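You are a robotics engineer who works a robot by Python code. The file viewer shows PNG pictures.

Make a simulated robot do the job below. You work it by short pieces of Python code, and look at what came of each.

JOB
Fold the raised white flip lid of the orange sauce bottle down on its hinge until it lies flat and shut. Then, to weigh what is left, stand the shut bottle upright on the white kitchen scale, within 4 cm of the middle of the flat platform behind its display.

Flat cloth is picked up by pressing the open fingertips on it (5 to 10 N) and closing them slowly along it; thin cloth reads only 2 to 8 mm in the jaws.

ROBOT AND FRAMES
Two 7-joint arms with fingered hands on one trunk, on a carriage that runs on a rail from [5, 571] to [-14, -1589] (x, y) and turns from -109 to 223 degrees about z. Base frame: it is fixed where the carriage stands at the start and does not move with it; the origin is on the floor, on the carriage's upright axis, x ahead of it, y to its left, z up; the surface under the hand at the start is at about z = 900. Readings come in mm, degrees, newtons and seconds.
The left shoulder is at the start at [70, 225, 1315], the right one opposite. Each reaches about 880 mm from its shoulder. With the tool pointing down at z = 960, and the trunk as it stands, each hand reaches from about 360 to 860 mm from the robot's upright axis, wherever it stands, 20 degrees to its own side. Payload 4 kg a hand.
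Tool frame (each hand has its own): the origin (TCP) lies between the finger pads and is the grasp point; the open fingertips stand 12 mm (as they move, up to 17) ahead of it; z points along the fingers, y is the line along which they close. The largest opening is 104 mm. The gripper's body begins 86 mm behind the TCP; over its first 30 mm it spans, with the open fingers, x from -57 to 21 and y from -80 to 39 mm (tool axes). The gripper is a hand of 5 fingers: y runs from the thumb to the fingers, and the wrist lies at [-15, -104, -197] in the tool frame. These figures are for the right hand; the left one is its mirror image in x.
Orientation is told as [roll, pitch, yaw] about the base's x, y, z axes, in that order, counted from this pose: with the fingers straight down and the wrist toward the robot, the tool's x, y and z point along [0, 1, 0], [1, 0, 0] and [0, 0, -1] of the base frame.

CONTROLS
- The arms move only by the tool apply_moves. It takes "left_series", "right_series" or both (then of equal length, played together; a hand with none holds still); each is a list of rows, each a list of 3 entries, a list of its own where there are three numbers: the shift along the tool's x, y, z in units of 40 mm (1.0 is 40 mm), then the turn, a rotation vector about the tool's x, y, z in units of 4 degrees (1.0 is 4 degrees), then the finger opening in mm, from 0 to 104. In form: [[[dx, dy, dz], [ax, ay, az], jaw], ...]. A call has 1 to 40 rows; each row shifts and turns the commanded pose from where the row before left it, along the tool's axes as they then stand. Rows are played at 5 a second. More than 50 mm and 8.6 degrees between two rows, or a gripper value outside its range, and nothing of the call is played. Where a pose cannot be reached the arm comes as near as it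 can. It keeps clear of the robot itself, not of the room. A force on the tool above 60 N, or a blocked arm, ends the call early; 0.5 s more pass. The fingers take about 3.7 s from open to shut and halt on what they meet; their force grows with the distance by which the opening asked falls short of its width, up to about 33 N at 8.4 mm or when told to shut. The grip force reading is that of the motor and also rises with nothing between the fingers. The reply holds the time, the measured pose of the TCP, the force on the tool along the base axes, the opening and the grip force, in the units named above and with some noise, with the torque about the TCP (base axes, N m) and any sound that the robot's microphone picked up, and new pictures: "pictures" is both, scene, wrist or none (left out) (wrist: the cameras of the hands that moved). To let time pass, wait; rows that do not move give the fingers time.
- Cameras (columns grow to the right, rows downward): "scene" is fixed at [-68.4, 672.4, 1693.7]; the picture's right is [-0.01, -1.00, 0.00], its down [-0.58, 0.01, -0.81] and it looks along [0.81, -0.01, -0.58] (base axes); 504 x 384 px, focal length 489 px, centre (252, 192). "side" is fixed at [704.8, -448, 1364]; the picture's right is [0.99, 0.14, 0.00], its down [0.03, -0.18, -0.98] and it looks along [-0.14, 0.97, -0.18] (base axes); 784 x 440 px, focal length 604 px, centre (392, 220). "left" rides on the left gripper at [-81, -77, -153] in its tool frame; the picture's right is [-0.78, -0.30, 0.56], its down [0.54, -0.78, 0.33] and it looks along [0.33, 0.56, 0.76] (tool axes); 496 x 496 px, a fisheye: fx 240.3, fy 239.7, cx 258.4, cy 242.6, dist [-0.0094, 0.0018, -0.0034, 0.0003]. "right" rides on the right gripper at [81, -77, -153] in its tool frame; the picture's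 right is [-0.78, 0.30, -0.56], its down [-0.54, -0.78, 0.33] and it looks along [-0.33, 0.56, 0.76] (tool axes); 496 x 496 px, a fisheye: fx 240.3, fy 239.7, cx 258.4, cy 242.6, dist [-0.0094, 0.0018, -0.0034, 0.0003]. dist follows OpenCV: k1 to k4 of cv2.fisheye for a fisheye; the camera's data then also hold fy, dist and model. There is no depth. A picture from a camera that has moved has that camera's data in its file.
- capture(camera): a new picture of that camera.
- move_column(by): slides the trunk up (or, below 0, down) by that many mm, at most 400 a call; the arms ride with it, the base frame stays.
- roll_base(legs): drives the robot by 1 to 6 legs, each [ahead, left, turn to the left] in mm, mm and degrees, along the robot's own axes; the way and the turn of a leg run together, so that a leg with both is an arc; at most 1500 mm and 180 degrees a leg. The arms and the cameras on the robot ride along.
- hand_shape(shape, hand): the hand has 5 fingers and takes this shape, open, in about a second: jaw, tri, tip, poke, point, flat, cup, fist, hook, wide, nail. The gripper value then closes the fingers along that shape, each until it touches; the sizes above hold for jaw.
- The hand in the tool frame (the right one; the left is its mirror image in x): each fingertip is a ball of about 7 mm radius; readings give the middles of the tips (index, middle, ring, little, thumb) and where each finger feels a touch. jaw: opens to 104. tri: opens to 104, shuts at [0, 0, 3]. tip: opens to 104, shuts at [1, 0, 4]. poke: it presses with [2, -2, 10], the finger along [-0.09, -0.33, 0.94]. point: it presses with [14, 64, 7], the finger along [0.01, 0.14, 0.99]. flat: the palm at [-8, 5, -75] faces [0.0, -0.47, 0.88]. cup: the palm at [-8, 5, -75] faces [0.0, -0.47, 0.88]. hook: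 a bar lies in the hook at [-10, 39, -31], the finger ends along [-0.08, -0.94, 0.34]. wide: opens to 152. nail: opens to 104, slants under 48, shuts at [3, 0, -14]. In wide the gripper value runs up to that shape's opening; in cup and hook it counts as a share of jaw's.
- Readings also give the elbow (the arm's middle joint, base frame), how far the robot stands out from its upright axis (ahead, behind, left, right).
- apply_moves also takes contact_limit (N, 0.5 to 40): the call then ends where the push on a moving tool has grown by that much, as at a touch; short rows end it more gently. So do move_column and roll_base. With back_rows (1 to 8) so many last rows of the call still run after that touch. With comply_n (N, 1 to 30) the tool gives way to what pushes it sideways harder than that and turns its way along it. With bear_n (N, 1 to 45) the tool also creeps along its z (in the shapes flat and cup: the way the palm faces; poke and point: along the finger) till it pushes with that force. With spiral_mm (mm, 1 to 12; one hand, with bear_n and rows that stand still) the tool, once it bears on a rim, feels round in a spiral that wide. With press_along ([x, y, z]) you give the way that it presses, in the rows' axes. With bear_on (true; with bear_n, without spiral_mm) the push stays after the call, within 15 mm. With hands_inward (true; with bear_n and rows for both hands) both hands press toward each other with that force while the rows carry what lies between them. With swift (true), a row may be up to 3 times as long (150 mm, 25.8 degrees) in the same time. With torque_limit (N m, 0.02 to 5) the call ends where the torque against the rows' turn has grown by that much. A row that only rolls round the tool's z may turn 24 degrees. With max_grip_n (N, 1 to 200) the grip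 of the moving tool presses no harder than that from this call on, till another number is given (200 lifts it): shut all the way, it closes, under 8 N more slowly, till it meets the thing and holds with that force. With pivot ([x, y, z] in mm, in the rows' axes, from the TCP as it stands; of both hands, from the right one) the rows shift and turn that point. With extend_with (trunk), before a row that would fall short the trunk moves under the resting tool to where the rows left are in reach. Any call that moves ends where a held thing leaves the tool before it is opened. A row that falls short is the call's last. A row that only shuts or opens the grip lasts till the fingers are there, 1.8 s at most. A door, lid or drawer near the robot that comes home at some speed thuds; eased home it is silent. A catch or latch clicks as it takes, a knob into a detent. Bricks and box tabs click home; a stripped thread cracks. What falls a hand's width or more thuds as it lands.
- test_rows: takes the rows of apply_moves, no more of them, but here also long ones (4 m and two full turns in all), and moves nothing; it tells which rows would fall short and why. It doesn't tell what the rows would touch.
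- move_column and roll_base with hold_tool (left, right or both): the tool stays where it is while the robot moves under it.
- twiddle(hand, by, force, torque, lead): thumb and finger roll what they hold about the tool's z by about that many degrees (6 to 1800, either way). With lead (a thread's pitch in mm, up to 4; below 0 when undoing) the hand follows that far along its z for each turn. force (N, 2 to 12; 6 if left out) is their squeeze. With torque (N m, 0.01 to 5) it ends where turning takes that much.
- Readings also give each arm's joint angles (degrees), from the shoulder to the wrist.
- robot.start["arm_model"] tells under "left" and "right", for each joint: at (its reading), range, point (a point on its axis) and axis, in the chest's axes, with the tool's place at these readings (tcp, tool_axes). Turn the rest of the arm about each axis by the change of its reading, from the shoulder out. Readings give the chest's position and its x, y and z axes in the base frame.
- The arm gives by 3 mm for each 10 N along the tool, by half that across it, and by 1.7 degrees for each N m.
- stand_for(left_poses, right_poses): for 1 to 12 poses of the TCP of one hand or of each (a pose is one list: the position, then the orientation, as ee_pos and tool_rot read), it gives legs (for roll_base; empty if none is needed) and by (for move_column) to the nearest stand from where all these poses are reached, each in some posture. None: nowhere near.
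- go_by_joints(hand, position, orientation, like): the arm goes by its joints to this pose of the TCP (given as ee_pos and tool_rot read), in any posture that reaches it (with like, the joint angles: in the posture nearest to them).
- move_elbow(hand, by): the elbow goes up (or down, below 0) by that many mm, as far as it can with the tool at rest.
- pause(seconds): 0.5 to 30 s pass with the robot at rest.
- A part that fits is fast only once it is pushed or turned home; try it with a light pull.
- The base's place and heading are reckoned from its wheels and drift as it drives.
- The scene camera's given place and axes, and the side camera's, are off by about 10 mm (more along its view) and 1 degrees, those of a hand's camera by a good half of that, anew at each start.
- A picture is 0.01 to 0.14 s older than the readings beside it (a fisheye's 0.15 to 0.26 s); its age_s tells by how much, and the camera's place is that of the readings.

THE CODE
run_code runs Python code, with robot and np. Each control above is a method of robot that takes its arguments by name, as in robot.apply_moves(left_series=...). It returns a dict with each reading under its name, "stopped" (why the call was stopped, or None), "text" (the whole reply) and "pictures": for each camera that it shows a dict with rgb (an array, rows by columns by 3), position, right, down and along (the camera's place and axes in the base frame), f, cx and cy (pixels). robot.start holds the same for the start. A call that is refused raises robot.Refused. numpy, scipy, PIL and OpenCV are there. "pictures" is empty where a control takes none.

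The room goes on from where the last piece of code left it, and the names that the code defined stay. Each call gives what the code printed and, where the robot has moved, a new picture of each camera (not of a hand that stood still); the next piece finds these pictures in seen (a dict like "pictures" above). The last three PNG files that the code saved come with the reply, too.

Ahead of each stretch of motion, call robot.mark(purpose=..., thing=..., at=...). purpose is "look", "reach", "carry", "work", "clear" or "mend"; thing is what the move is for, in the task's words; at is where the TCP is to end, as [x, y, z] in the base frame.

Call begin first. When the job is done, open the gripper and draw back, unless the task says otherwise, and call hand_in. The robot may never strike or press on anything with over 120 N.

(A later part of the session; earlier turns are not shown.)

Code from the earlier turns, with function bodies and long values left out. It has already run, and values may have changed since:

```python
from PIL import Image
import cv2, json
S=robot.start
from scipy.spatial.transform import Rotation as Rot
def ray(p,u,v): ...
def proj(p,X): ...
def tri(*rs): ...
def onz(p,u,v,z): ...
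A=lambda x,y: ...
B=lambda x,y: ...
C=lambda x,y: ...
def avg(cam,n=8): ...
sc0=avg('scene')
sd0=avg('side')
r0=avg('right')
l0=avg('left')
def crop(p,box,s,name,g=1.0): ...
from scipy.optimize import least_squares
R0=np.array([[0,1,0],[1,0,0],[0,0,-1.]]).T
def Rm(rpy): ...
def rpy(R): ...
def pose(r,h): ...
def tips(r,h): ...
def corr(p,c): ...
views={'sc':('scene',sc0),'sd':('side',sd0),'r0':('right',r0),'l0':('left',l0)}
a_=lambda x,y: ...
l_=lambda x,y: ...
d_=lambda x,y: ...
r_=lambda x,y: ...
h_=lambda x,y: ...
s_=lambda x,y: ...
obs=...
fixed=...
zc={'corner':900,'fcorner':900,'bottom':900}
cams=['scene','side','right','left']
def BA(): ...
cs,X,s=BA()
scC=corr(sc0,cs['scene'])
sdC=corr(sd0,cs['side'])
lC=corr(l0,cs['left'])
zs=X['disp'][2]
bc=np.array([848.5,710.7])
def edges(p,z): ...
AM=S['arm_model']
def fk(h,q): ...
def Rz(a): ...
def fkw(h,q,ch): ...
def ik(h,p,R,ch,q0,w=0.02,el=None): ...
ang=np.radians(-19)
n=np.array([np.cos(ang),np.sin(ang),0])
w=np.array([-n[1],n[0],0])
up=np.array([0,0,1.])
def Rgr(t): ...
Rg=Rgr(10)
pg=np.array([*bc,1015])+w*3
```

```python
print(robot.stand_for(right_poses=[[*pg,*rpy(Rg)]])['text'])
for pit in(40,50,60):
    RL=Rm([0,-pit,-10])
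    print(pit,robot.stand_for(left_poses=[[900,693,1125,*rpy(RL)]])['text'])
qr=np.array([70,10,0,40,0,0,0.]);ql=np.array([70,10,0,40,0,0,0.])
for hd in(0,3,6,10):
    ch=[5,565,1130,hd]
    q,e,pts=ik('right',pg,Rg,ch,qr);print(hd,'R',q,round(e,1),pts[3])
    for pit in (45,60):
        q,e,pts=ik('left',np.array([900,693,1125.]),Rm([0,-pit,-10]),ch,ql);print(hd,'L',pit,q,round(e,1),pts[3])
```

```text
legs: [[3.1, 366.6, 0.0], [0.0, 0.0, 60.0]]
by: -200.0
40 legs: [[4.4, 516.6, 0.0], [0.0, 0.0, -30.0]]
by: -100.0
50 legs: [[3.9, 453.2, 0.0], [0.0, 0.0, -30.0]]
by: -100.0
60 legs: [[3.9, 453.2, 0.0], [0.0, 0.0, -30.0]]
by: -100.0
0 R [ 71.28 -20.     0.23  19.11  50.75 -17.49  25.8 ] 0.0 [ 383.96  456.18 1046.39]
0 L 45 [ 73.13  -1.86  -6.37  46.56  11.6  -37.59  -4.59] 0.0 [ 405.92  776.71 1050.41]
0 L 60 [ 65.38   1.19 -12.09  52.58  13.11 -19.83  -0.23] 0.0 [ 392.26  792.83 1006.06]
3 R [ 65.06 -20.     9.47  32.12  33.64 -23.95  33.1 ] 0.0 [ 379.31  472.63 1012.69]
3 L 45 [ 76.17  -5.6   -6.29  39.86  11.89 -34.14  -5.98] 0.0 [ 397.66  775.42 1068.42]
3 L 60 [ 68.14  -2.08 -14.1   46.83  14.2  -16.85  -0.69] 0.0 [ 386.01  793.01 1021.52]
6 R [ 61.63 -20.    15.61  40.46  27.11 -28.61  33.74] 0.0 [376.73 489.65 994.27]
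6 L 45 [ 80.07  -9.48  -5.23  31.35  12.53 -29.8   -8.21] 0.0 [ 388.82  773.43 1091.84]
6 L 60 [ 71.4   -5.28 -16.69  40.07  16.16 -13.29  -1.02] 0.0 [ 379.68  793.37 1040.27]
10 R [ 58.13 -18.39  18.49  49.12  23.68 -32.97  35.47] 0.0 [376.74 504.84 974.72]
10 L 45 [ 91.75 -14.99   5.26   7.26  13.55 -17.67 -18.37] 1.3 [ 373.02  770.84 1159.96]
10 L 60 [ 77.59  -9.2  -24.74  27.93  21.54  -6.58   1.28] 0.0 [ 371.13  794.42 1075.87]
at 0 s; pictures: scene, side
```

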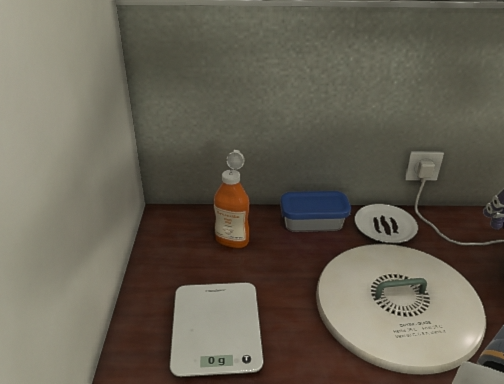

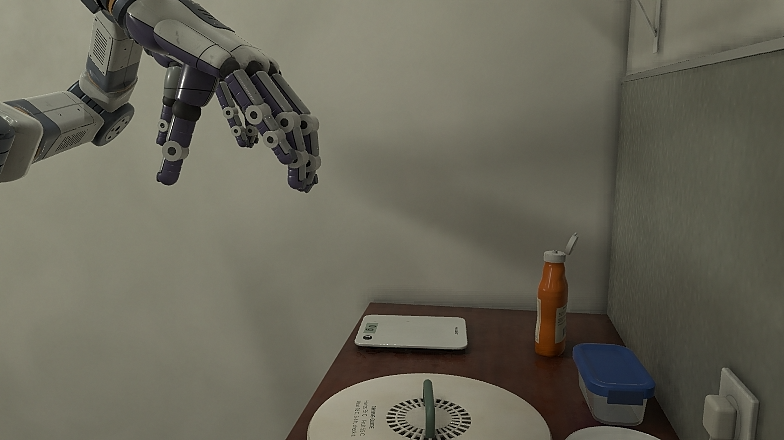

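```python
def onax(p,u,v,ax,val):
    o,d=ray(p,u,v);return o+d*(val-o[ax])/d[ax]
print('bracket',onax(lC,*h_(162,272),0,995),onax(sdC,657,52,0,995),'shelf back',onax(lC,*h_(85,226),0,995),onax(lC,*h_(150,115),0,995),'strut',onax(lC,*h_(46,268),1,720))
print('bracket2',onax(corr(r0,cs['right']),*h_(648,25),0,990))
TIP=np.array([-14,63,0.])
def lpose(tip,pit,yaw=-10):
    R=Rm([0,-pit,yaw]);return np.array(tip,float)-R@TIP,R
Rg=Rgr(20);pg=np.array([*bc,1012])
for hd in(4,6,8):
  for cz in (1130,1165,1200):
    ch=[5,560,cz,hd]
    q,e,pts=ik('right',pg,Rg,ch,qr);print(hd,cz,'R',q,round(e,1),pts[3])
    for tip,pit in (([910,690,1125],25),([838,714,1113],7)):
        q,e,pts=ik('left',*lpose(tip,pit),ch,ql);print('     L',pit,q,round(e,1),pts[3])
print(robot.test_rows(left_series=[[[0,2,0],[0,0,0],104]]))
```

```text
bracket [ 995.    702.95 1471.45] [ 995.    679.97 1458.09] shelf back [ 995.    701.63 1639.18] [ 995.    499.51 1637.95] strut [ 877.58  720.   1645.54]
bracket2 [ 990.    151.65 1458.29]
4 1130 R [ 66.38 -20.     9.    35.19  15.02 -32.11  45.44] 0.0 [ 383.43  474.51 1019.65]
     L 25 [ 79.82  -5.58  -4.16  40.27   9.78 -58.35  -6.07] 0.0 [ 397.2   778.36 1089.81]
     L 7 [ 81.21  -3.41  -5.01  48.95  10.04 -86.17  -4.71] 0.0 [ 398.23  791.   1097.81]
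4 1165 R [ 64.95 -20.    11.02  31.81  17.97 -28.05  39.76] 0.0 [ 380.81  473.67 1046.99]
     L 25 [ 75.34  -5.22  -5.11  43.03  10.14 -56.6   -6.01] 0.0 [ 393.08  779.84 1098.58]
     L 7 [ 76.26  -2.91  -5.99  52.68  10.49 -84.86  -4.41] 0.0 [ 394.16  793.35 1103.64]
4 1200 R [ 64.89 -20.    15.37  26.07  22.48 -23.33  30.52] 0.0 [ 381.08  472.3  1081.11]
     L 25 [ 71.41  -4.92  -5.86  44.57  10.44 -54.19  -6.13] 0.0 [ 387.79  781.   1110.88]
     L 7 [ 71.75  -2.45  -6.81  55.33  10.79 -82.93  -4.24] 0.0 [ 388.27  795.36 1112.49]
6 1130 R [ 64.2  -20.    13.2   40.51  12.16 -35.07  43.95] 0.0 [ 382.25  485.99 1007.8 ]
     L 25 [ 82.19  -8.06  -3.54  35.03   9.44 -55.59  -6.77] 0.0 [ 390.46  777.52 1104.05]
     L 7 [ 82.89  -5.82  -4.87  44.99   9.68 -83.98  -5.1 ] 0.0 [ 391.    790.38 1107.93]
6 1165 R [ 62.51 -20.    15.07  37.68  14.81 -31.24  38.81] 0.0 [ 378.73  485.03 1033.86]
     L 25 [ 77.52  -7.73  -4.66  38.2    9.8  -54.09  -6.73] 0.0 [ 387.3   778.76 1111.69]
     L 7 [ 77.82  -5.35  -6.    49.01  10.08 -82.86  -4.82] 0.0 [ 387.73  792.48 1113.02]
6 1200 R [ 61.75 -19.77  17.7   33.16  18.86 -26.9   31.77] 0.0 [ 377.71  482.79 1064.38]
     L 25 [ 73.51  -7.45  -5.51  39.94  10.1  -51.84  -6.91] 0.0 [ 382.81  779.68 1123.45]
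     L 7 [ 73.25  -4.91  -6.93  51.83  10.34 -81.07  -4.68] 0.0 [ 382.52  794.22 1121.44]
8 1130 R [ 62.53 -20.    16.96  45.11  10.1  -37.63  42.29] 0.0 [381.35 497.55 998.7 ]
     L 25 [ 85.21 -10.56  -2.37  28.54   9.02 -52.21  -7.67] 0.0 [ 383.16  776.58 1121.97]
     L 7 [ 84.82  -8.24  -4.49  40.56   9.29 -81.56  -5.55] 0.0 [ 383.45  789.57 1119.47]
8 1165 R [ 60.64 -19.87  18.33  42.6   12.8  -33.91  37.74] 0.0 [ 377.34  495.82 1023.74]
     L 25 [ 80.16 -10.26  -3.77  32.46   9.42 -51.14  -7.61] 0.0 [ 381.23  777.58 1127.51]
     L 7 [ 79.55  -7.79  -5.8   44.97   9.66 -80.68  -5.28] 0.0 [ 381.09  791.45 1123.51]
8 1200 R [ 59.24 -18.83  17.97  38.72  17.43 -29.56  33.28] 0.0 [ 376.27  489.86 1050.77]
     L 25 [ 76.   -10.    -4.75  34.53   9.73 -49.1   -7.83] 0.0 [ 377.7   778.27 1138.37]
     L 7 [ 74.89  -7.37  -6.86  48.02   9.88 -79.05  -5.17] 0.0 [ 376.63  792.95 1131.33]
{'stopped': None, 'text': 'every row is in reach\nleft fingertips at the last pose, as now bent (base frame): [[469.0, 342.0, 1318.0], [470.0, 359.0, 1317.0], [471.0, 376.0, 1321.0], [468.0, 391.0, 1340.0], [352.0, 348.0, 1319.0]]', 'every row is in reach': '', 'left fingertips at the last pose, as now bent (base frame)': [[469.0, 342.0, 1318.0], [470.0, 359.0, 1317.0], [471.0, 376.0, 1321.0], [468.0, 391.0, 1340.0], [352.0, 348.0, 1319.0]], 'pictures': {}}
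at 0 s; pictures: scene, side
```

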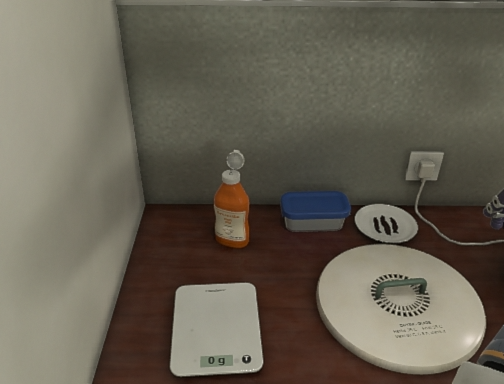

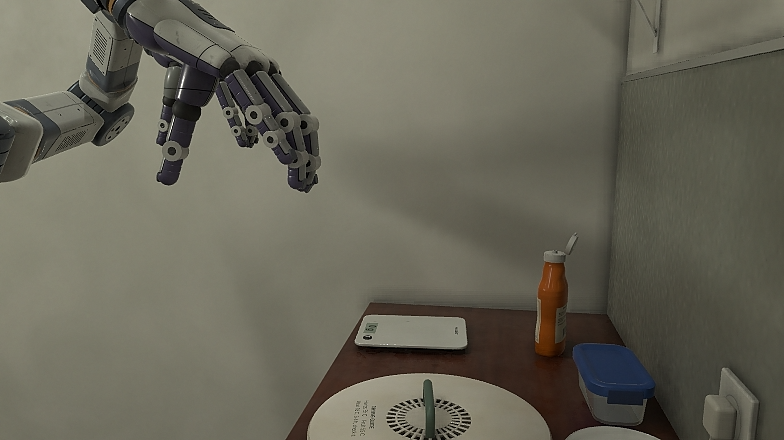

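```python
CH=[5,560,1175,7];CH0=[-0.5,-0.3,1315,0.1]
def to0(p,R,CH=CH,CH0=CH0):
    M=Rz(CH0[3]-CH[3]);return M@(p-np.array(CH[:3]))+np.array(CH0[:3]),M@R
ppre=pg-120*Rg[:,2]
qR,e,pts=ik('right',ppre,Rg,CH,np.array([65,0,-15,50,30,-30,30.]));print(ppre,qR,e,pts[3])
print(ik('right',pg,Rg,CH,qR)[:2])
pl,Rl=lpose([885,700,1215],27)
qL,e,pts=ik('left',pl,Rl,CH,np.array([75,-10,0,45,0,-55,0.]));print(pl,qL,e,pts[3])
for h,q1 in(('right',qR),('left',qL)):
    q0=np.array(S[h+'_joint angles'])
    for t in np.linspace(0,1,7):
        p,R,pts=fkw(h,q0+(q1-q0)*t,CH0);print(h,p,pts[3],pts[5])
```

```text
[ 811.79  604.08 1053.04] [ 49.32  -2.68  -4.23  69.62  27.21 -48.68  54.55] 0.009363106200096913 [368.21 395.42 968.84]
(array([ 60.34, -11.89,  -6.43,  39.23,  24.05, -28.62,  52.76]), np.float64(0.011641482043253198))
[ 832.15  723.53 1186.4 ] [ 80.74  -9.79   0.67  45.56   6.38 -62.98  -8.2 ] 0.0024046963395856526 [ 385.56  775.35 1140.82]
right [ 509.12   32.05 1309.11] [ 356.35 -299.7  1483.33] [ 404.79   16.4  1506.37]
right [ 422.22  185.06 1363.14] [ 386.5  -281.95 1426.72] [ 421.23   23.49 1517.83]
right [ 408.56  228.59 1521.4 ] [ 404.44 -265.27 1364.2 ] [ 454.43    9.65 1521.43]
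right [ 524.88  156.86 1635.96] [ 409.12 -249.63 1298.36] [ 503.22  -22.92 1504.62]
right [ 697.9    42.66 1590.61] [ 399.97 -234.91 1231.91] [ 559.01  -69.67 1455.96]
right [ 808.71  -35.19 1406.06] [ 376.88 -220.89 1167.74] [ 606.85 -124.23 1369.16]
right [ 805.75  -53.46 1193.04] [ 340.31 -207.32 1108.84] [ 628.59 -179.21 1246.34]
left [ 329.98  347.93 1320.95] [  29.35  560.27 1358.77] [ 225.46  362.84 1518.11]
left [ 441.81  365.47 1402.48] [ 123.94  560.97 1310.13] [ 278.79  412.21 1548.28]
left [ 543.58  387.58 1458.81] [ 218.86  528.07 1274.53] [ 351.58  449.14 1555.57]
left [ 646.91  389.51 1471.38] [ 303.17  464.88 1254.9 ] [ 444.47  452.59 1542.49]
left [ 746.83  340.95 1442.25] [ 366.77  377.7  1251.38] [ 545.36  403.58 1516.44]
left [ 820.37  227.82 1387.74] [ 401.7   275.25 1261.52] [ 630.31  293.5  1485.64]
left [ 840.31   62.68 1326.4 ] [ 403.17  167.77 1280.82] [ 669.97  130.12 1454.68]
at 0 s; pictures: none, as the robot has not moved
```

```python
from scipy.spatial.transform import Slerp
from scipy.interpolate import CubicSpline, PchipInterpolator
def rows_from(poses,jaw):
    out=[];js=np.broadcast_to(jaw,(len(poses)-1,))
    for (p0,Ra),(p1,Rb),j in zip(poses[:-1],poses[1:],js):
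        out.append([(Ra.T@(p1-p0)/40).tolist(),(np.degrees(Rot.from_matrix(Ra.T@Rb).as_rotvec())/4).tolist(),float(j)])
    return out
def path(keys,N,ease=True):
    ps=np.array([k[0] for k in keys],float);Rs=Rot.from_matrix([k[1] for k in keys])
    d=np.linalg.norm(np.diff(ps,axis=0),axis=1)+2*np.degrees((Rs[:-1].inv()*Rs[1:]).magnitude())+1e-6
    s=np.r_[0,np.cumsum(d)];s/=s[-1]
    f=PchipInterpolator(s,ps);g=Slerp(s,Rs)
    t=np.linspace(0,1,N+1)
    if ease:t=np.clip(0.3*t+0.7*(3*t*t-2*t**3),0,1)
    return [(f(x),g(x).as_matrix()) for x in t]
def sim(h,poses,ch,q,every=3):
    for i,(p,R) in enumerate(poses):
        q,e,pts=ik(h,p,R,ch,np.array(q,float))
        if i%every==0 or i==len(poses)-1:print(i,q.round(),round(e,1),pts[3].round())
    return q
pa=path([pose(S,'right'),to0(ppre,Rg)],14)
q=sim('right',pa,CH0,S['right_joint angles'])
psc=np.array([595,736,1012+21.])
pb=path([(ppre,Rg),(pg,Rg)],5);q=sim('right',pb,CH,q)
pc=path([(pg,Rg),(pg+[-30,0,50],Rg),(psc+[20,0,30],Rg),(psc,Rg)],12);q=sim('right',pc,CH,q)
allp=pa+[to0(*x) for x in pb[1:]+pc[1:]]
print(robot.test_rows(right_series=rows_from(allp,104))['text'])
print(robot.test_rows(right_series=rows_from(pa+[to0(*x) for x in path([(ppre,Rg),(pg+[10,10,0],Rg)],5)[1:]],104))['text'])
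```

```text
0 [121.  16. -91. 100. -97.  88. -96.] 0.0 [ 356. -300. 1483.]
3 [ 116.   22.  -92.  101. -103.   80.  -92.] 0.0 [ 361. -334. 1453.]
6 [ 105.   30.  -92.   99. -115.   63.  -84.] 0.0 [ 363. -378. 1396.]
9 [  93.   34.  -89.   90. -128.   44.  -73.] 0.0 [ 364. -396. 1328.]
12 [  81.   31.  -82.   76. -140.   28.  -63.] 0.0 [ 368. -383. 1270.]
14 [  77.   29.  -79.   70. -143.   22.  -60.] 0.0 [ 371. -370. 1248.]
0 [  77.   29.  -79.   70. -143.   22.  -60.] 0.0 [ 418.  238. 1108.]
3 [  76.   15.  -79.   53. -146.   18.  -60.] 0.0 [ 432.  316. 1098.]
5 [  77.    6.  -82.   39. -141.   13.  -63.] 0.0 [ 433.  373. 1102.]
0 [  77.    6.  -82.   39. -141.   13.  -63.] 0.0 [ 433.  373. 1102.]
3 [  78.   12.  -78.   56. -148.   24.  -57.] 0.0 [ 436.  335. 1111.]
6 [  73.   19.  -74.   82. -161.   41.  -46.] 3.6 [ 426.  291. 1086.]
9 [ 103.   19. -112.  102. -161.   51.   -3.] 15.0 [ 432.  294. 1239.]
12 [ 123.   -1. -139.  107. -161.   54.   35.] 22.3 [ 391.  401. 1347.]
right hand would fall short: row 26, 27, 28, 29, 30, 31 (row 26: joint 5 at its end (1 is at the shoulder); short by 28.0 mm and 0.0 degrees; another posture of the arm reaches the last pose; with extend_with the robot looks for a place from which the rows are in reach)
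right fingertips at the last pose, as now bent (base frame): [[660.0, 83.0, 1177.0], [659.0, 78.0, 1160.0], [655.0, 69.0, 1146.0], [643.0, 50.0, 1138.0], [554.0, 131.0, 1171.0]]
every row is in reach
right fingertips at the last pose, as now bent (base frame): [[920.0, 36.0, 1156.0], [919.0, 31.0, 1140.0], [915.0, 23.0, 1125.0], [903.0, 3.0, 1118.0], [813.0, 84.0, 1151.0]]
at 0 s; pictures: scene, side
```

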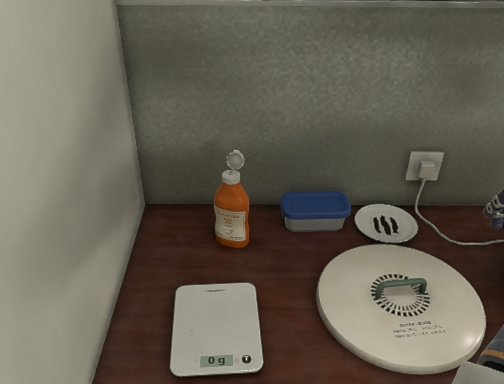

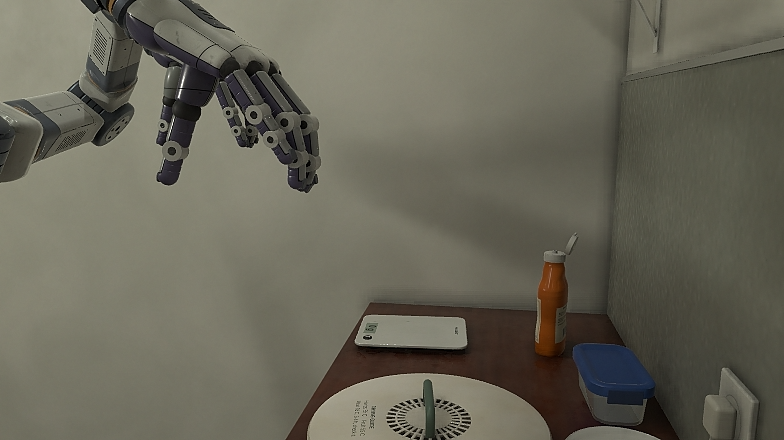

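```python
qg=np.array([77,6,-82,39,-141,13,-63.])
for dy in(22,32):
    Rs=Rz(dy)@Rg
    pc=path([(pg,Rg),(pg+[-30,0,50],Rz(3)@Rg),(psc+[20,0,30],Rs),(psc,Rs),(psc-130*Rs[:,2],Rs)],15);q=sim('right',pc,CH,qg)
    allp=pa+[to0(*x) for x in pb[1:]+pc[1:]]
    print(robot.test_rows(right_series=rows_from(allp,104))['text'])
pL=path([pose(S,'left'),to0(pl,Rl)],18)
sim('left',pL,CH0,S['left_joint angles'])
print(robot.test_rows(left_series=rows_from(pL,104),right_series=rows_from(path([pose(S,'right'),to0(ppre,Rg)],18),104))['text'])
```

```text
0 [  77.    5.  -82.   39. -141.   13.  -63.] 0.0 [ 433.  373. 1102.]
3 [  80.   13.  -81.   54. -140.   20.  -62.] 0.0 [ 438.  332. 1121.]
6 [  77.   22.  -79.   77. -144.   25.  -59.] 0.0 [ 428.  277. 1106.]
9 [  74.   28.  -79.   97. -147.   29.  -57.] 0.0 [ 415.  240. 1093.]
12 [  69.   35.  -78.  104. -151.   28.  -56.] 0.0 [ 395.  203. 1076.]
15 [  79.   49.  -84.  109. -135.   20.  -63.] 0.0 [ 364.  132. 1133.]
every row is in reach
right fingertips at the last pose, as now bent (base frame): [[656.0, -17.0, 1221.0], [657.0, -22.0, 1205.0], [656.0, -32.0, 1190.0], [652.0, -55.0, 1183.0], [539.0, -12.0, 1216.0]]
0 [  77.    5.  -82.   39. -141.   13.  -63.] 0.0 [ 433.  373. 1102.]
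3 [  80.   13.  -81.   55. -140.   20.  -62.] 0.0 [ 438.  330. 1121.]
6 [  82.   22.  -86.   74. -132.   17.  -66.] 0.0 [ 432.  275. 1129.]
9 [  86.   28.  -95.   90. -125.   11.  -70.] 0.0 [ 425.  240. 1154.]
12 [  83.   35.  -94.   96. -128.   10.  -70.] 0.0 [ 410.  205. 1137.]
15 [ 109.   40. -124.   97. -125.  -10.  -58.] 0.0 [ 384.  171. 1251.]
every row is in reach
right fingertips at the last pose, as now bent (base frame): [[676.0, -7.0, 1221.0], [678.0, -12.0, 1205.0], [679.0, -21.0, 1191.0], [679.0, -44.0, 1183.0], [560.0, -22.0, 1216.0]]
0 [ 60.  99. -13. 134. 104. -92.  42.] 0.0 [  35.  561. 1357.]
3 [  70.   75.  -19.  132.   89. -107.   47.] 0.0 [ 164.  552. 1300.]
6 [  75.   58.  -31.  124.   72. -105.   45.] 0.0 [ 255.  509. 1283.]
9 [ 78.  44. -40. 110.  57. -95.  39.] 0.0 [ 322.  450. 1277.]
12 [ 81.  30. -47.  89.  47. -81.  31.] 0.0 [ 369.  382. 1281.]
15 [ 85.  17. -49.  65.  43. -65.  22.] 0.0 [ 398.  312. 1298.]
18 [ 89.   8. -50.  46.  45. -54.  14.] 0.0 [ 408.  258. 1321.]
every row is in reach
left fingertips at the last pose, as now bent (base frame): [[888.0, 41.0, 1351.0], [895.0, 57.0, 1350.0], [899.0, 73.0, 1354.0], [892.0, 91.0, 1370.0], [790.0, 77.0, 1298.0]]
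right fingertips at the last pose, as now bent (base frame): [[859.0, -74.0, 1197.0], [858.0, -79.0, 1181.0], [854.0, -87.0, 1166.0], [842.0, -107.0, 1159.0], [753.0, -26.0, 1192.0]]
at 0 s; pictures: scene, side
```

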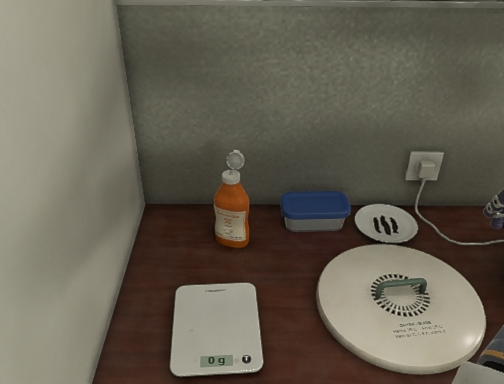

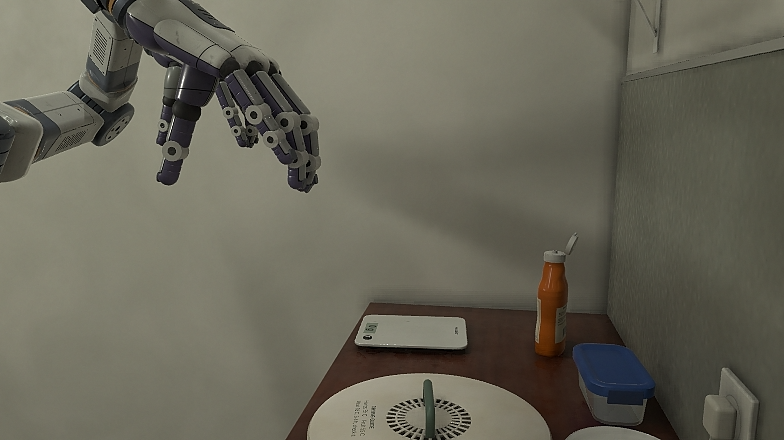

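```python
robot.mark(purpose='reach',thing='orange sauce bottle',at=[float(x) for x in ppre])
r=robot.apply_moves(left_series=rows_from(path([pose(S,'left'),to0(pl,Rl)],20),104),right_series=rows_from(path([pose(S,'right'),to0(ppre,Rg)],20),104))
print(r['text'])
```

```text
time: 4.5
left_ee_pos: [838.2, 60.6, 1326.2]
left_tool_rot: [0.0, -27.0, -17.0]
left_contact_force: [0.9, 0.4, 0.0]
left_wrist_torque: [0.05, -0.01, 0.03]
left_finger_gap: 103.9
left_finger_force: 0.0
left_shape: jaw
left_fingertips: [[-5.6, 57.5, 3.2], [11.3, 59.6, 4.4], [28.3, 60.1, 0.6], [42.7, 57.1, -19.8], [-0.2, -59.1, 2.2]]
left_joint angles: [89.1, 8.8, -51.1, 46.7, 45.4, -53.9, 15.1]
left_elbow: [412.2, 263.1, 1322.8]
right_ee_pos: [805.7, -54.1, 1190.4]
right_tool_rot: [70.0, -0.1, -25.7]
right_contact_force: [-0.5, 0.4, 0.3]
right_wrist_torque: [0.02, -0.04, 0.01]
right_finger_gap: 103.7
right_finger_force: 0.0
right_shape: jaw
right_fingertips: [[6.6, 58.3, 4.0], [-11.2, 59.1, 3.7], [-27.5, 58.9, -0.2], [-42.9, 57.4, -18.7], [0.2, -59.0, 1.7]]
right_joint angles: [76.7, 28.6, -78.8, 69.6, -143.4, 21.4, -59.8]
right_elbow: [371.7, -370.4, 1244.0]
left joints allow a turn about the tool's z of: [30.0, -60.0]
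right joints allow a turn about the tool's z of: [90.0, -80.0]
trunk travel left (down, up): [-810.0, 130.0]
robot x, y, heading: [-0.9, 0.6, 0.2]
stands out: [908.0, 228.0, 792.0, 1810.0]
chest position: [-0.3, 0.3, 1314.3]
chest axes: [[1.0, 0.0, -0.0001], [0.0, 1.0, 0.0002], [0.0001, -0.0002, 1.0]]
at 5 s; pictures: scene, right, left, side
```

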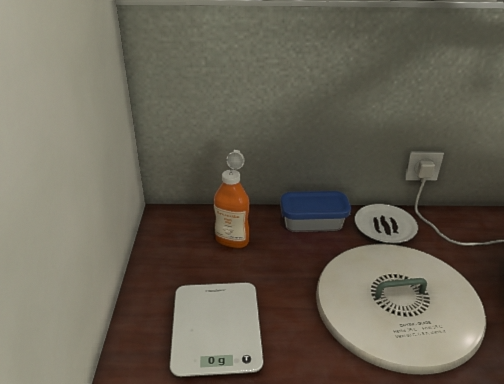

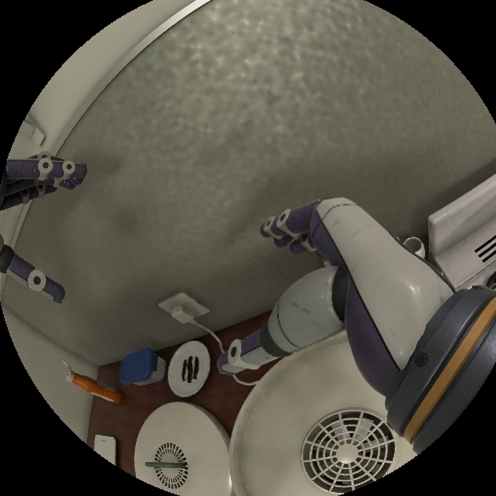

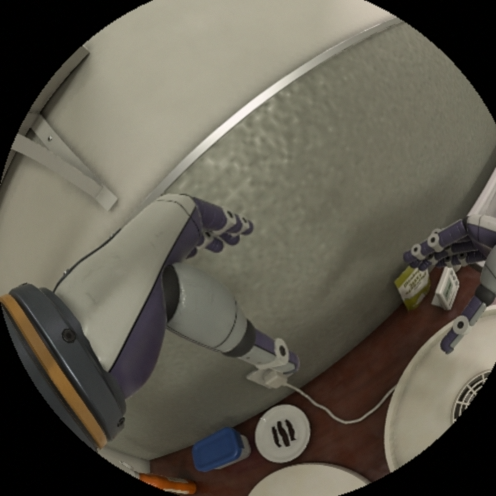

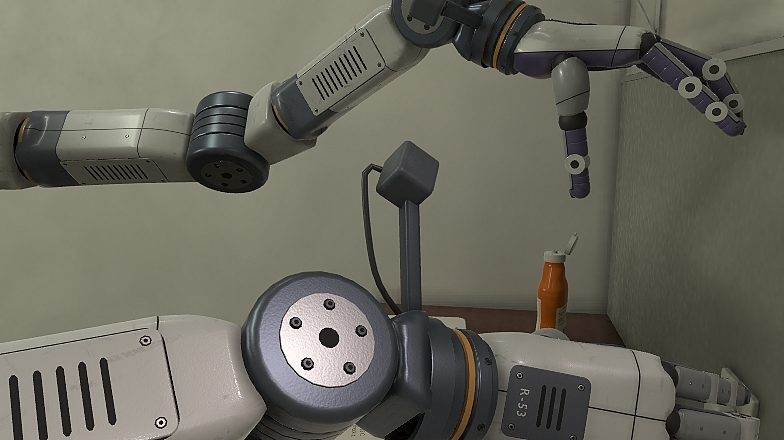

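```python
r1=dict(seen['right']);l1=dict(seen['left']);sd1=dict(seen['side']);R1=r
def show(r,hs=('left','right')):
    print('t',r['time'],'stopped',r['stopped'])
    for h in hs: print(h,r[h+'_ee_pos'],r[h+'_tool_rot'],'F',r[h+'_contact_force'],'gap',r[h+'_finger_gap'],r[h+'_finger_force'],'el',r[h+'_elbow'],r[h+'_joint angles'])
    for k,v in r.items():
        if k not in S and 'joints allow' not in k: print('  ',k,':',v)
    print(r['robot x, y, heading'],r['chest position'])
r=robot.move_elbow(hand='left',by=-38);show(r)
if r['left_elbow'][1]<225:
    r=robot.roll_base(legs=[[4.8,558,0],[0,0,6.8]]);show(r)
```

```text
t 5.7 stopped None
left [838.1, 60.7, 1326.1] [-0.1, -27.1, -17.1] F [0.8, -0.2, 0.4] gap 103.9 0.0 el [408.7, 224.6, 1287.8] [82.8, 1.2, -26.8, 46.8, 27.4, -60.1, 5.1]
right [805.6, -54.1, 1190.5] [69.9, -0.2, -25.8] F [0.3, 0.0, 0.5] gap 103.7 0.0 el [369.9, -369.0, 1248.9] [76.8, 28.6, -79.0, 69.6, -143.6, 21.4, -59.4]
[-0.9, 0.6, 0.2] [-0.4, 0.2, 1314.2]
t 10.2 stopped None
left [830.7, 720.1, 1326.4] [0.2, -27.1, -10.0] F [-0.2, 0.0, -0.3] gap 103.9 0.0 el [383.1, 830.9, 1291.8] [82.9, 1.3, -27.0, 46.8, 27.5, -60.1, 5.2]
right [810.7, 601.5, 1192.1] [70.0, -0.2, -18.9] F [0.8, -0.2, 0.2] gap 103.7 0.1 el [418.2, 234.2, 1245.2] [76.8, 28.6, -79.0, 69.7, -143.6, 21.5, -59.4]
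[9.3, 557.3, 6.9] [4.4, 557.4, 1314.3]
at 10 s; pictures: scene, right, left, side
```

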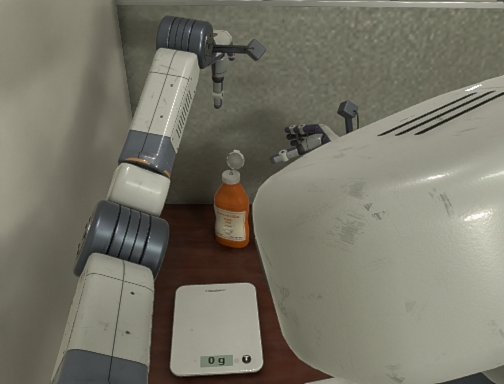

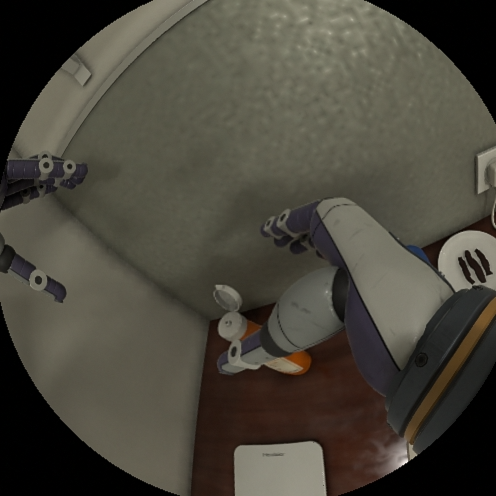

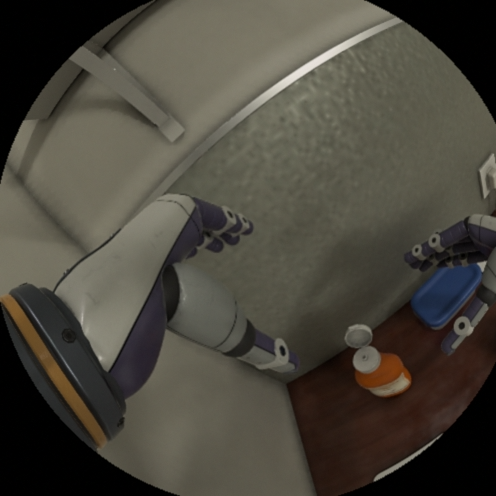

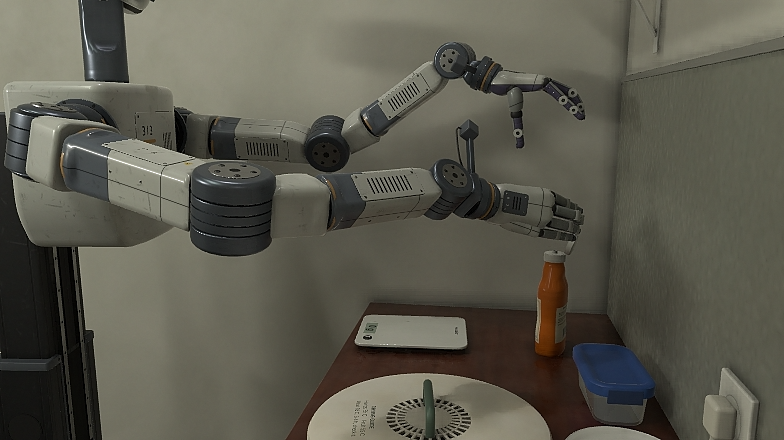

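```python
r2=avg('right',4);l2=avg('left',4);sd2=avg('side',4);sc2=avg('scene',4);R2=r
Xc,e=tri(ray(corr(r2,cs['right']),229,324),ray(corr(l2,cs['left']),366,358));print(Xc,e)
if np.linalg.norm(Xc-X['captop'])<20:
    r=robot.move_column(by=-140);show(r)
    r3=avg('right',4);l3=avg('left',4);sd3=avg('side',4);sc3=avg('scene',4);R3=r
    def around(p,c,Xp,h,s,g=1.5):
        u,v=proj(corr(p,cs[c]),Xp)[0].round().astype(int);print('origin',u-h,v-h,'scale',s)
        return crop(p,(u-h,v-h,u+h,v+h),s,'t.jpg',g)
    def sheet(ims,name,cols=2):
        W,H=ims[0].size;o=Image.new('RGB',(W*cols,H*((len(ims)+cols-1)//cols)))
        for i,m in enumerate(ims):o.paste(m,(W*(i%cols),H*(i//cols)))
        o.save(name)
    hp=X['hinge']+[0,0,5]
    sheet([around(r2,'right',hp,40,8),around(l2,'left',hp,40,8),around(r3,'right',hp,64,5),around(l3,'left',hp,64,5)],'a.png')
```

```text
[ 847.55  705.53 1102.8 ] [2.2, 2.2]
t 12.4 stopped None
left [828.5, 720.8, 1188.5] [0.1, -27.2, -10.0] F [0.2, 1.0, -0.7] gap 103.9 0.0 el [383.0, 828.1, 1150.5] [83.0, 1.2, -27.0, 46.7, 27.4, -60.1, 5.2]
right [810.0, 602.9, 1051.3] [69.9, -0.3, -18.9] F [0.0, -0.7, -0.1] gap 103.7 0.0 el [418.1, 234.3, 1106.8] [77.0, 28.7, -79.2, 69.9, -143.6, 21.6, -59.2]
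[9.3, 557.2, 6.9] [3.4, 558.1, 1175.1]
origin 191 273 scale 8
origin 320 307 scale 8
origin 88 187 scale 5
origin 251 237 scale 5
at 12 s; pictures: scene, right, left, side, a.png
```

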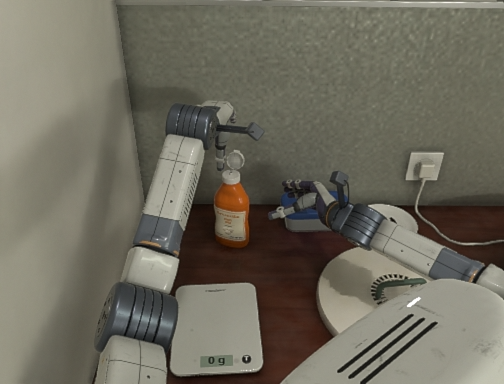

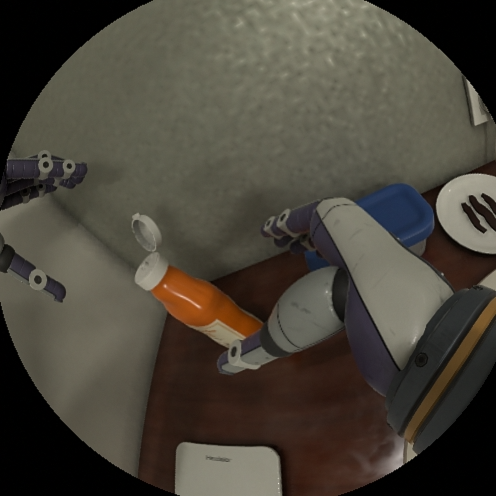

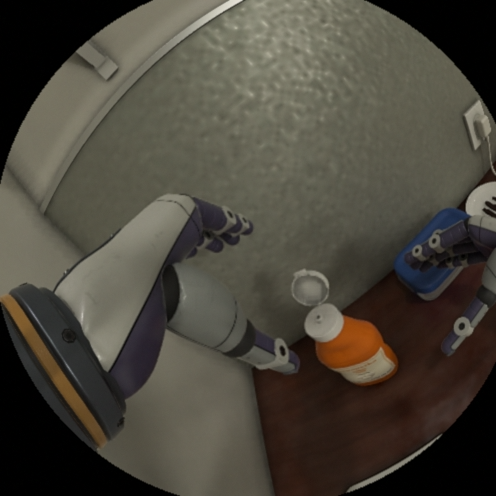

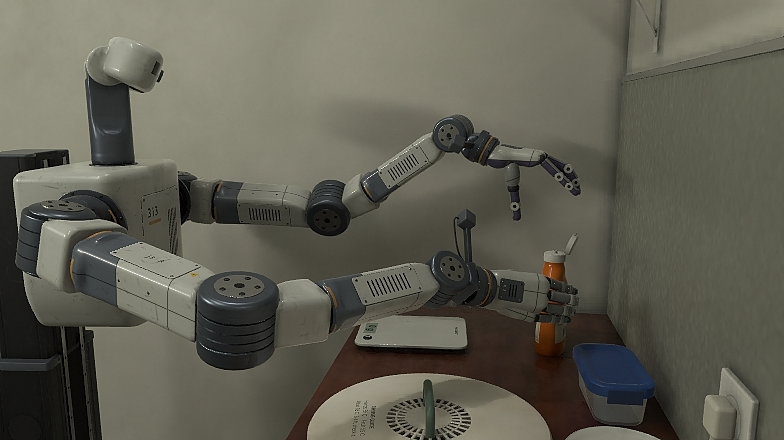

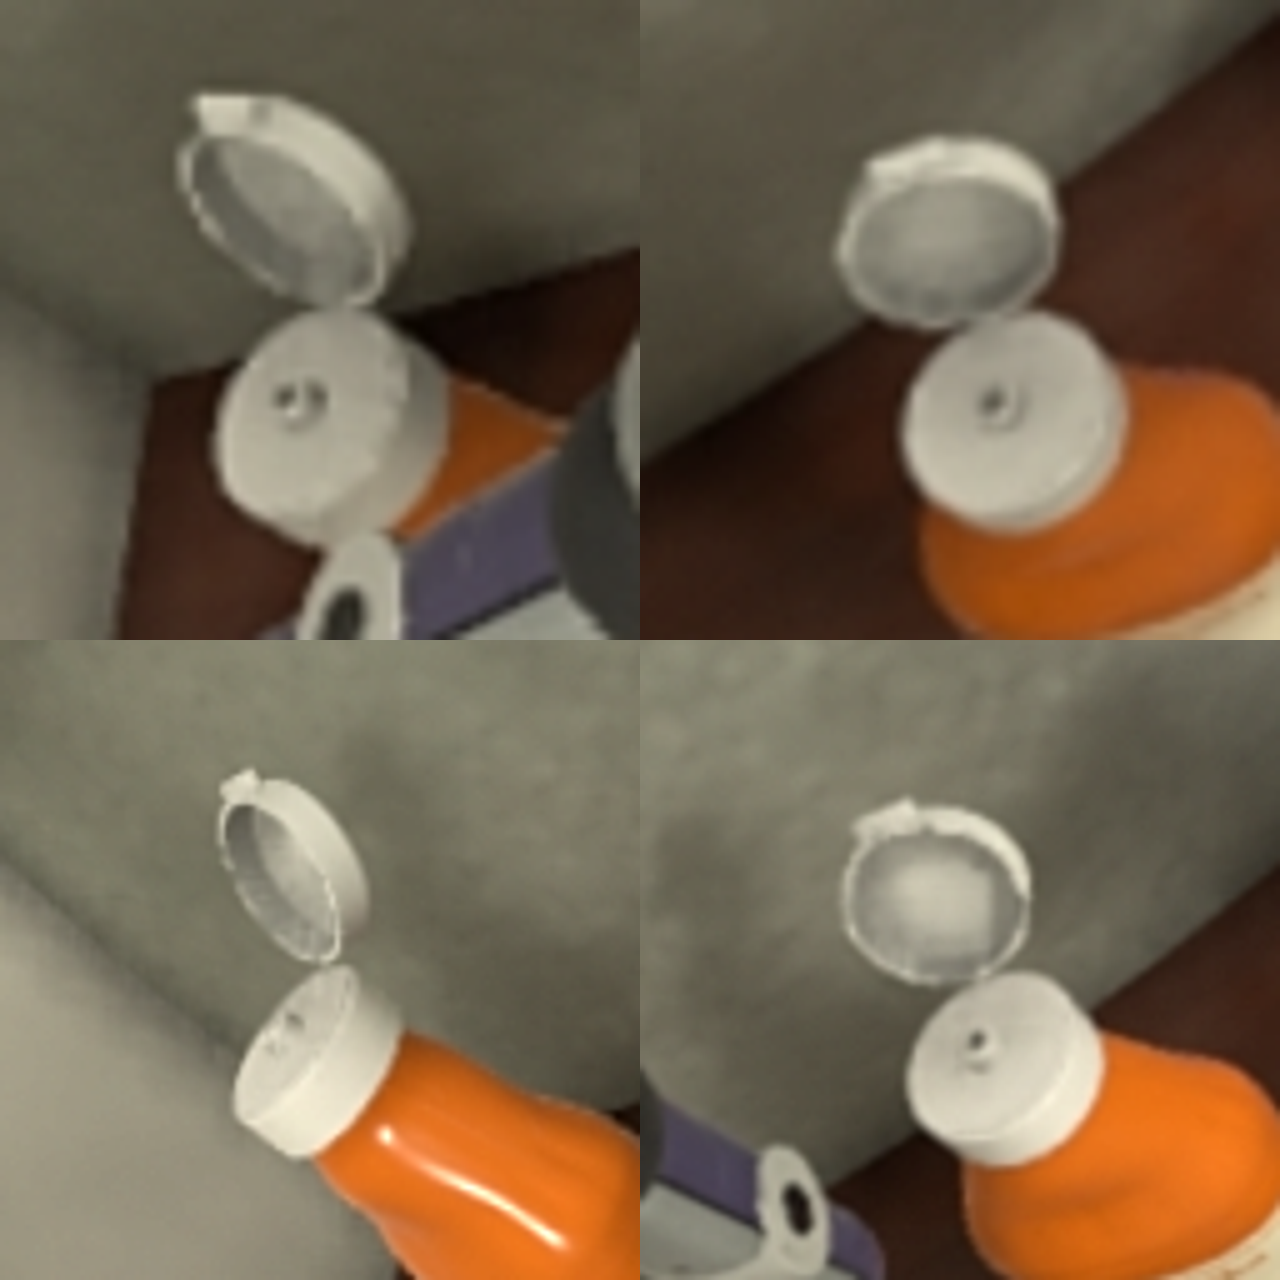

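```python
views.update({'r2':('right',r2),'l2':('left',l2),'r3':('right',r3),'l3':('left',l3)})
f2=lambda x,y:(191+x/8,273+y/8);g2=lambda x,y:(320+(x-640)/8,307+y/8);f3=lambda x,y:(88+x/5,187+(y-640)/5);g3=lambda x,y:(251+(x-640)/5,237+(y-640)/5)
obs['noz']={'sc':A(328,258),'sd':B(352,213),'r2':f2(287,397),'l2':g2(993,402),'r3':f3(273,1028),'l3':g3(976,1041)}
obs['tab'].update({'r2':f2(221,99),'l2':g2(906,157),'r3':f3(237,778),'l3':g3(881,813)})
obs['hinge'].update({'r2':f2(345,307),'l2':g2(980,324),'r3':f3(329,966),'l3':g3(980,979)})
obs['corner'].update({'r2':f2(152,381),'l2':(287,384)})
obs['logo'].update({'r2':(273,455),'r3':(218,459.5)})
cs,X,s=BA();print(s.cost,np.abs(s.fun).max())
for c in cs:print(c,cs[c])
for k in('noz','tab','hinge','captop','bottom','logo','disp','corner'):print(k,X[k])
def overlay(p,c,pts,box,s,g=1.5,rad=7):
    im=np.array(crop(p,box,s,'t.jpg',g));pc=corr(p,cs[c])
    for Xp in pts:
        u,v=proj(pc,Xp)[0];rr=rad*p['f']/np.linalg.norm(Xp-pc['position'])*s
        cv2.circle(im,(int((u-box[0])*s),int((v-box[1])*s)),max(1,int(rr)),(0,255,0),1)
    return Image.fromarray(im)
T=np.r_[tips(R3,'left'),tips(R3,'right')]
sheet([overlay(r3,'right',T,(0,130,200,330),3),overlay(r3,'right',T,(170,190,370,390),3),overlay(l3,'left',T,(150,190,350,390),3),overlay(l3,'left',T,(296,190,496,390),3),overlay(sd3,'side',T,(450,140,650,340),3),overlay(sc3,'scene',T,(180,90,330,240),4)],'a.png',3)
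```

```text
22.293583633147108 2.499675809339839
scene [-1.73 -1.92  5.55  0.39  0.17 -0.19]
side [ 3.43 -0.48 12.94  0.12 -0.18  0.03]
right [ 4.35 -5.03  6.84 -0.18 -0.11  0.5 ]
left [-1.67 -6.24  7.43 -0.46  0.04  0.96]
noz [ 851.12  709.05 1101.11]
tab [ 885.19  696.15 1138.21]
hinge [ 869.91  703.59 1096.15]
captop [ 850.85  708.98 1095.96]
bottom [851.33 709.41 898.68]
logo [666.86 740.34 921.22]
disp [492.44 729.99 921.21]
corner [1003.9   949.68  900.7 ]
at 12 s; pictures: a.png
```

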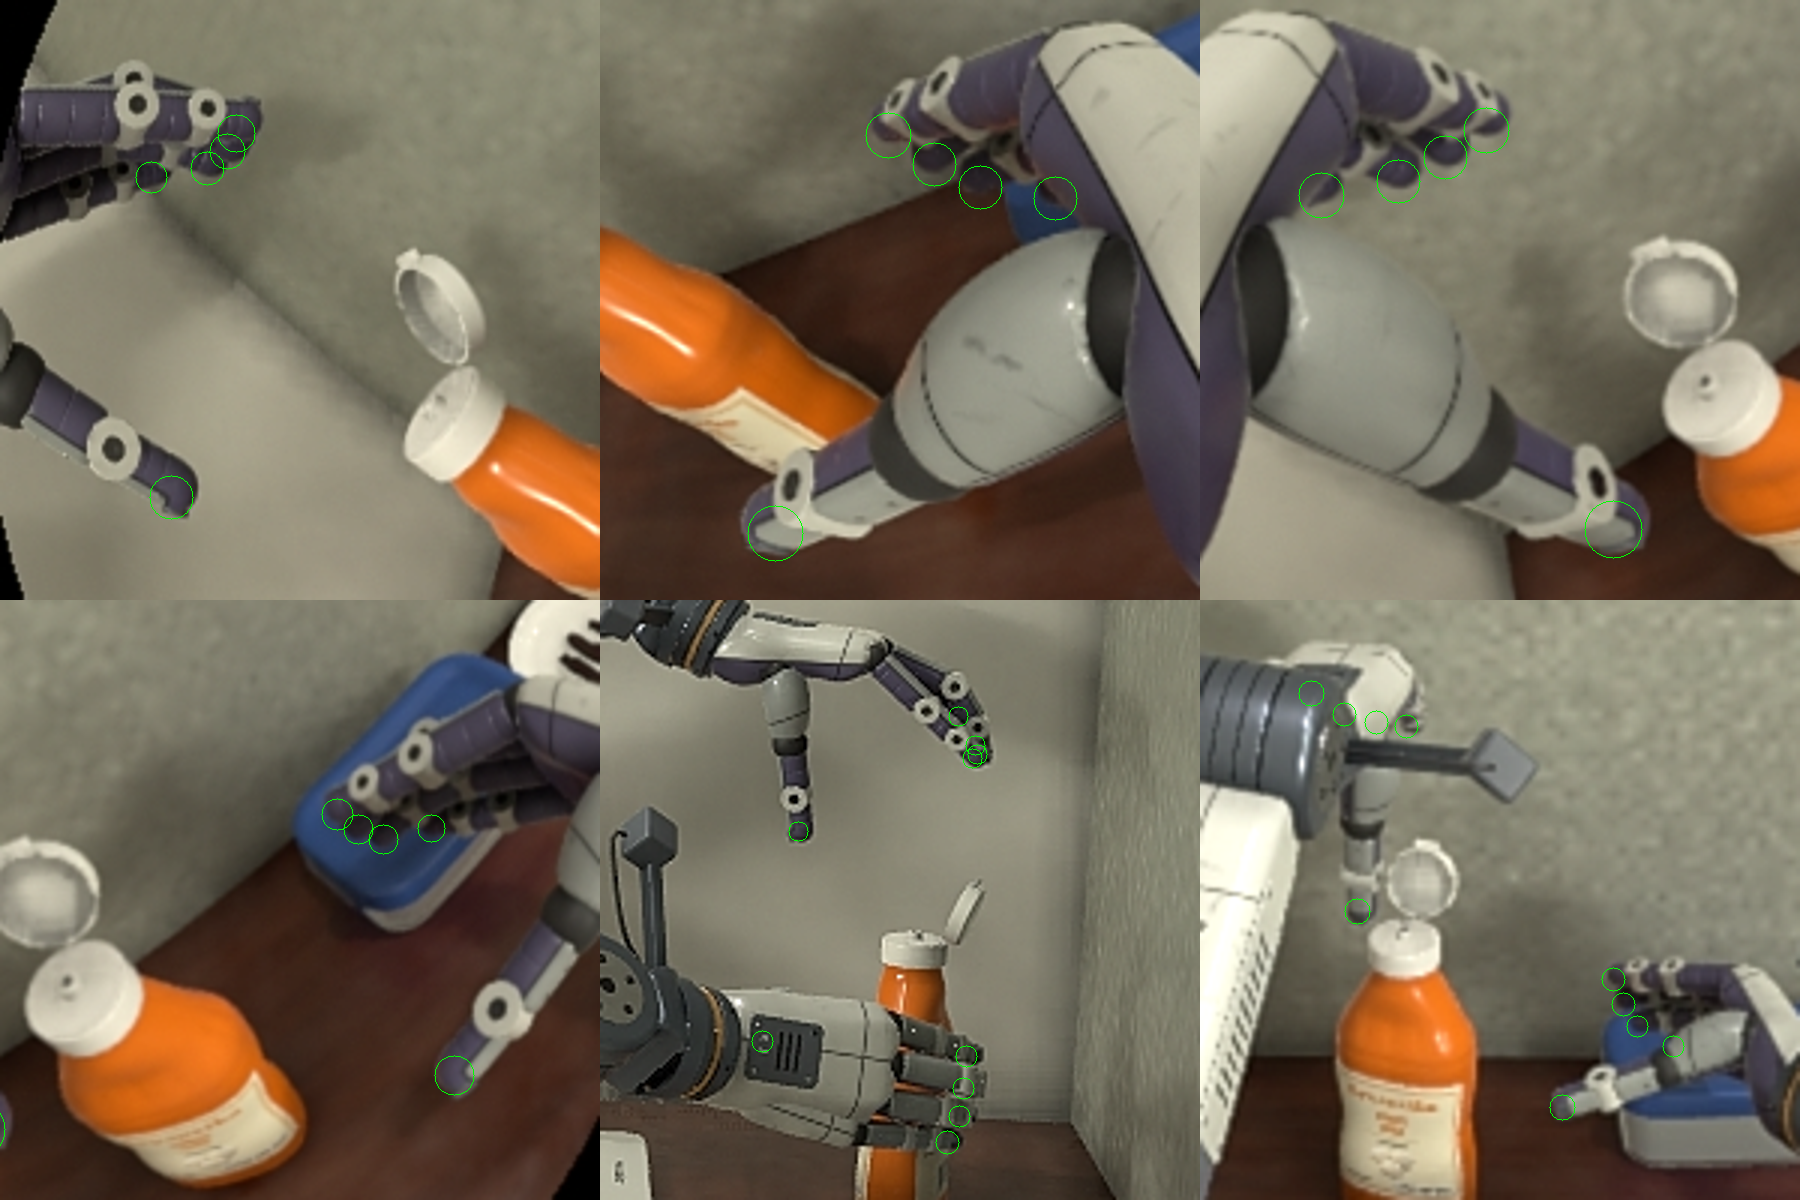

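```python
bc=np.array([850.5,709.]);ang=np.radians(-20);n=np.array([np.cos(ang),np.sin(ang),0]);w=np.array([-n[1],n[0],0])
Rg=Rgr(18);pg=np.array([*bc,1012])-2*w
robot.mark(purpose='reach',thing='orange sauce bottle',at=pg.tolist())
ps=path([pose(r,'right'),(pg,Rg)],9)
r=robot.apply_moves(right_series=rows_from(ps,np.linspace(101,77,9)));show(r,['right'])
if r['stopped'] is None and np.linalg.norm(r['right_contact_force'])<3:
    Z=lambda j:[[0,0,0],[0,0,0],j]
    r=robot.apply_moves(right_series=[Z(0),Z(0)],max_grip_n=9);print(r['text'])
```

```text
t 14.6 stopped None
right [850.9, 707.4, 1012.6] [71.8, 0.0, -19.9] F [0.8, 0.2, 0.2] gap 78.5 0.1 el [430.6, 373.0, 1092.4] [75.0, 5.3, -77.3, 39.4, -148.2, 12.7, -59.6]
[9.3, 557.2, 6.9] [4.6, 558.5, 1175.2]
time: 16.7
left_ee_pos: [828.9, 720.9, 1187.9]
left_tool_rot: [0.1, -27.1, -10.0]
left_contact_force: [-0.5, 0.6, 0.6]
left_mean force: [0.01, -0.04, -0.02]
left_wrist_torque: [-0.03, 0.01, -0.01]
left_finger_gap: 103.9
left_finger_force: 0.1
left_shape: jaw
left_fingertips: [[-5.6, 57.5, 3.2], [11.3, 59.6, 4.4], [28.3, 60.1, 0.6], [42.7, 57.1, -19.8], [-0.2, -59.1, 2.2]]
left_joint angles: [82.9, 1.3, -27.0, 46.8, 27.4, -60.1, 5.2]
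left_elbow: [385.1, 832.1, 1150.6]
right_ee_pos: [850.9, 707.0, 1012.5]
right_tool_rot: [72.0, -0.1, -20.0]
right_contact_force: [1.0, -0.4, 0.2]
right_mean force: [0.25, -0.14, 0.21]
right_wrist_torque: [-0.03, -0.07, -0.02]
right_finger_gap: 42.8
right_finger_force: 9.1
right_shape: jaw
right_fingertips: [[6.1, 27.0, 4.0], [-11.0, 27.0, 3.9], [-27.9, 25.9, -0.6], [-41.9, 23.4, -12.7], [-0.2, -32.8, 3.0]]
right_touch: [[5.6, 21.8, 4.7], [-11.5, 21.6, 4.4], [-26.7, 20.8, 0.4], -, [0.1, -28.6, 2.8]]
right_joint angles: [74.9, 5.3, -77.1, 39.4, -148.5, 12.8, -59.5]
right_elbow: [428.4, 372.3, 1090.6]
right joints allow a turn about the tool's z of: [40.0, -30.0]
trunk travel left (down, up): [-669.0, 271.0]
robot x, y, heading: [9.3, 557.2, 6.9]
stands out: [908.0, 434.0, 294.0, 2363.0]
chest position: [4.7, 558.2, 1175.2]
chest axes: [[0.9925, 0.1222, -0.0001], [-0.1222, 0.9925, 0.0], [0.0001, 0.0, 1.0]]
at 17 s; pictures: scene, right, side
```

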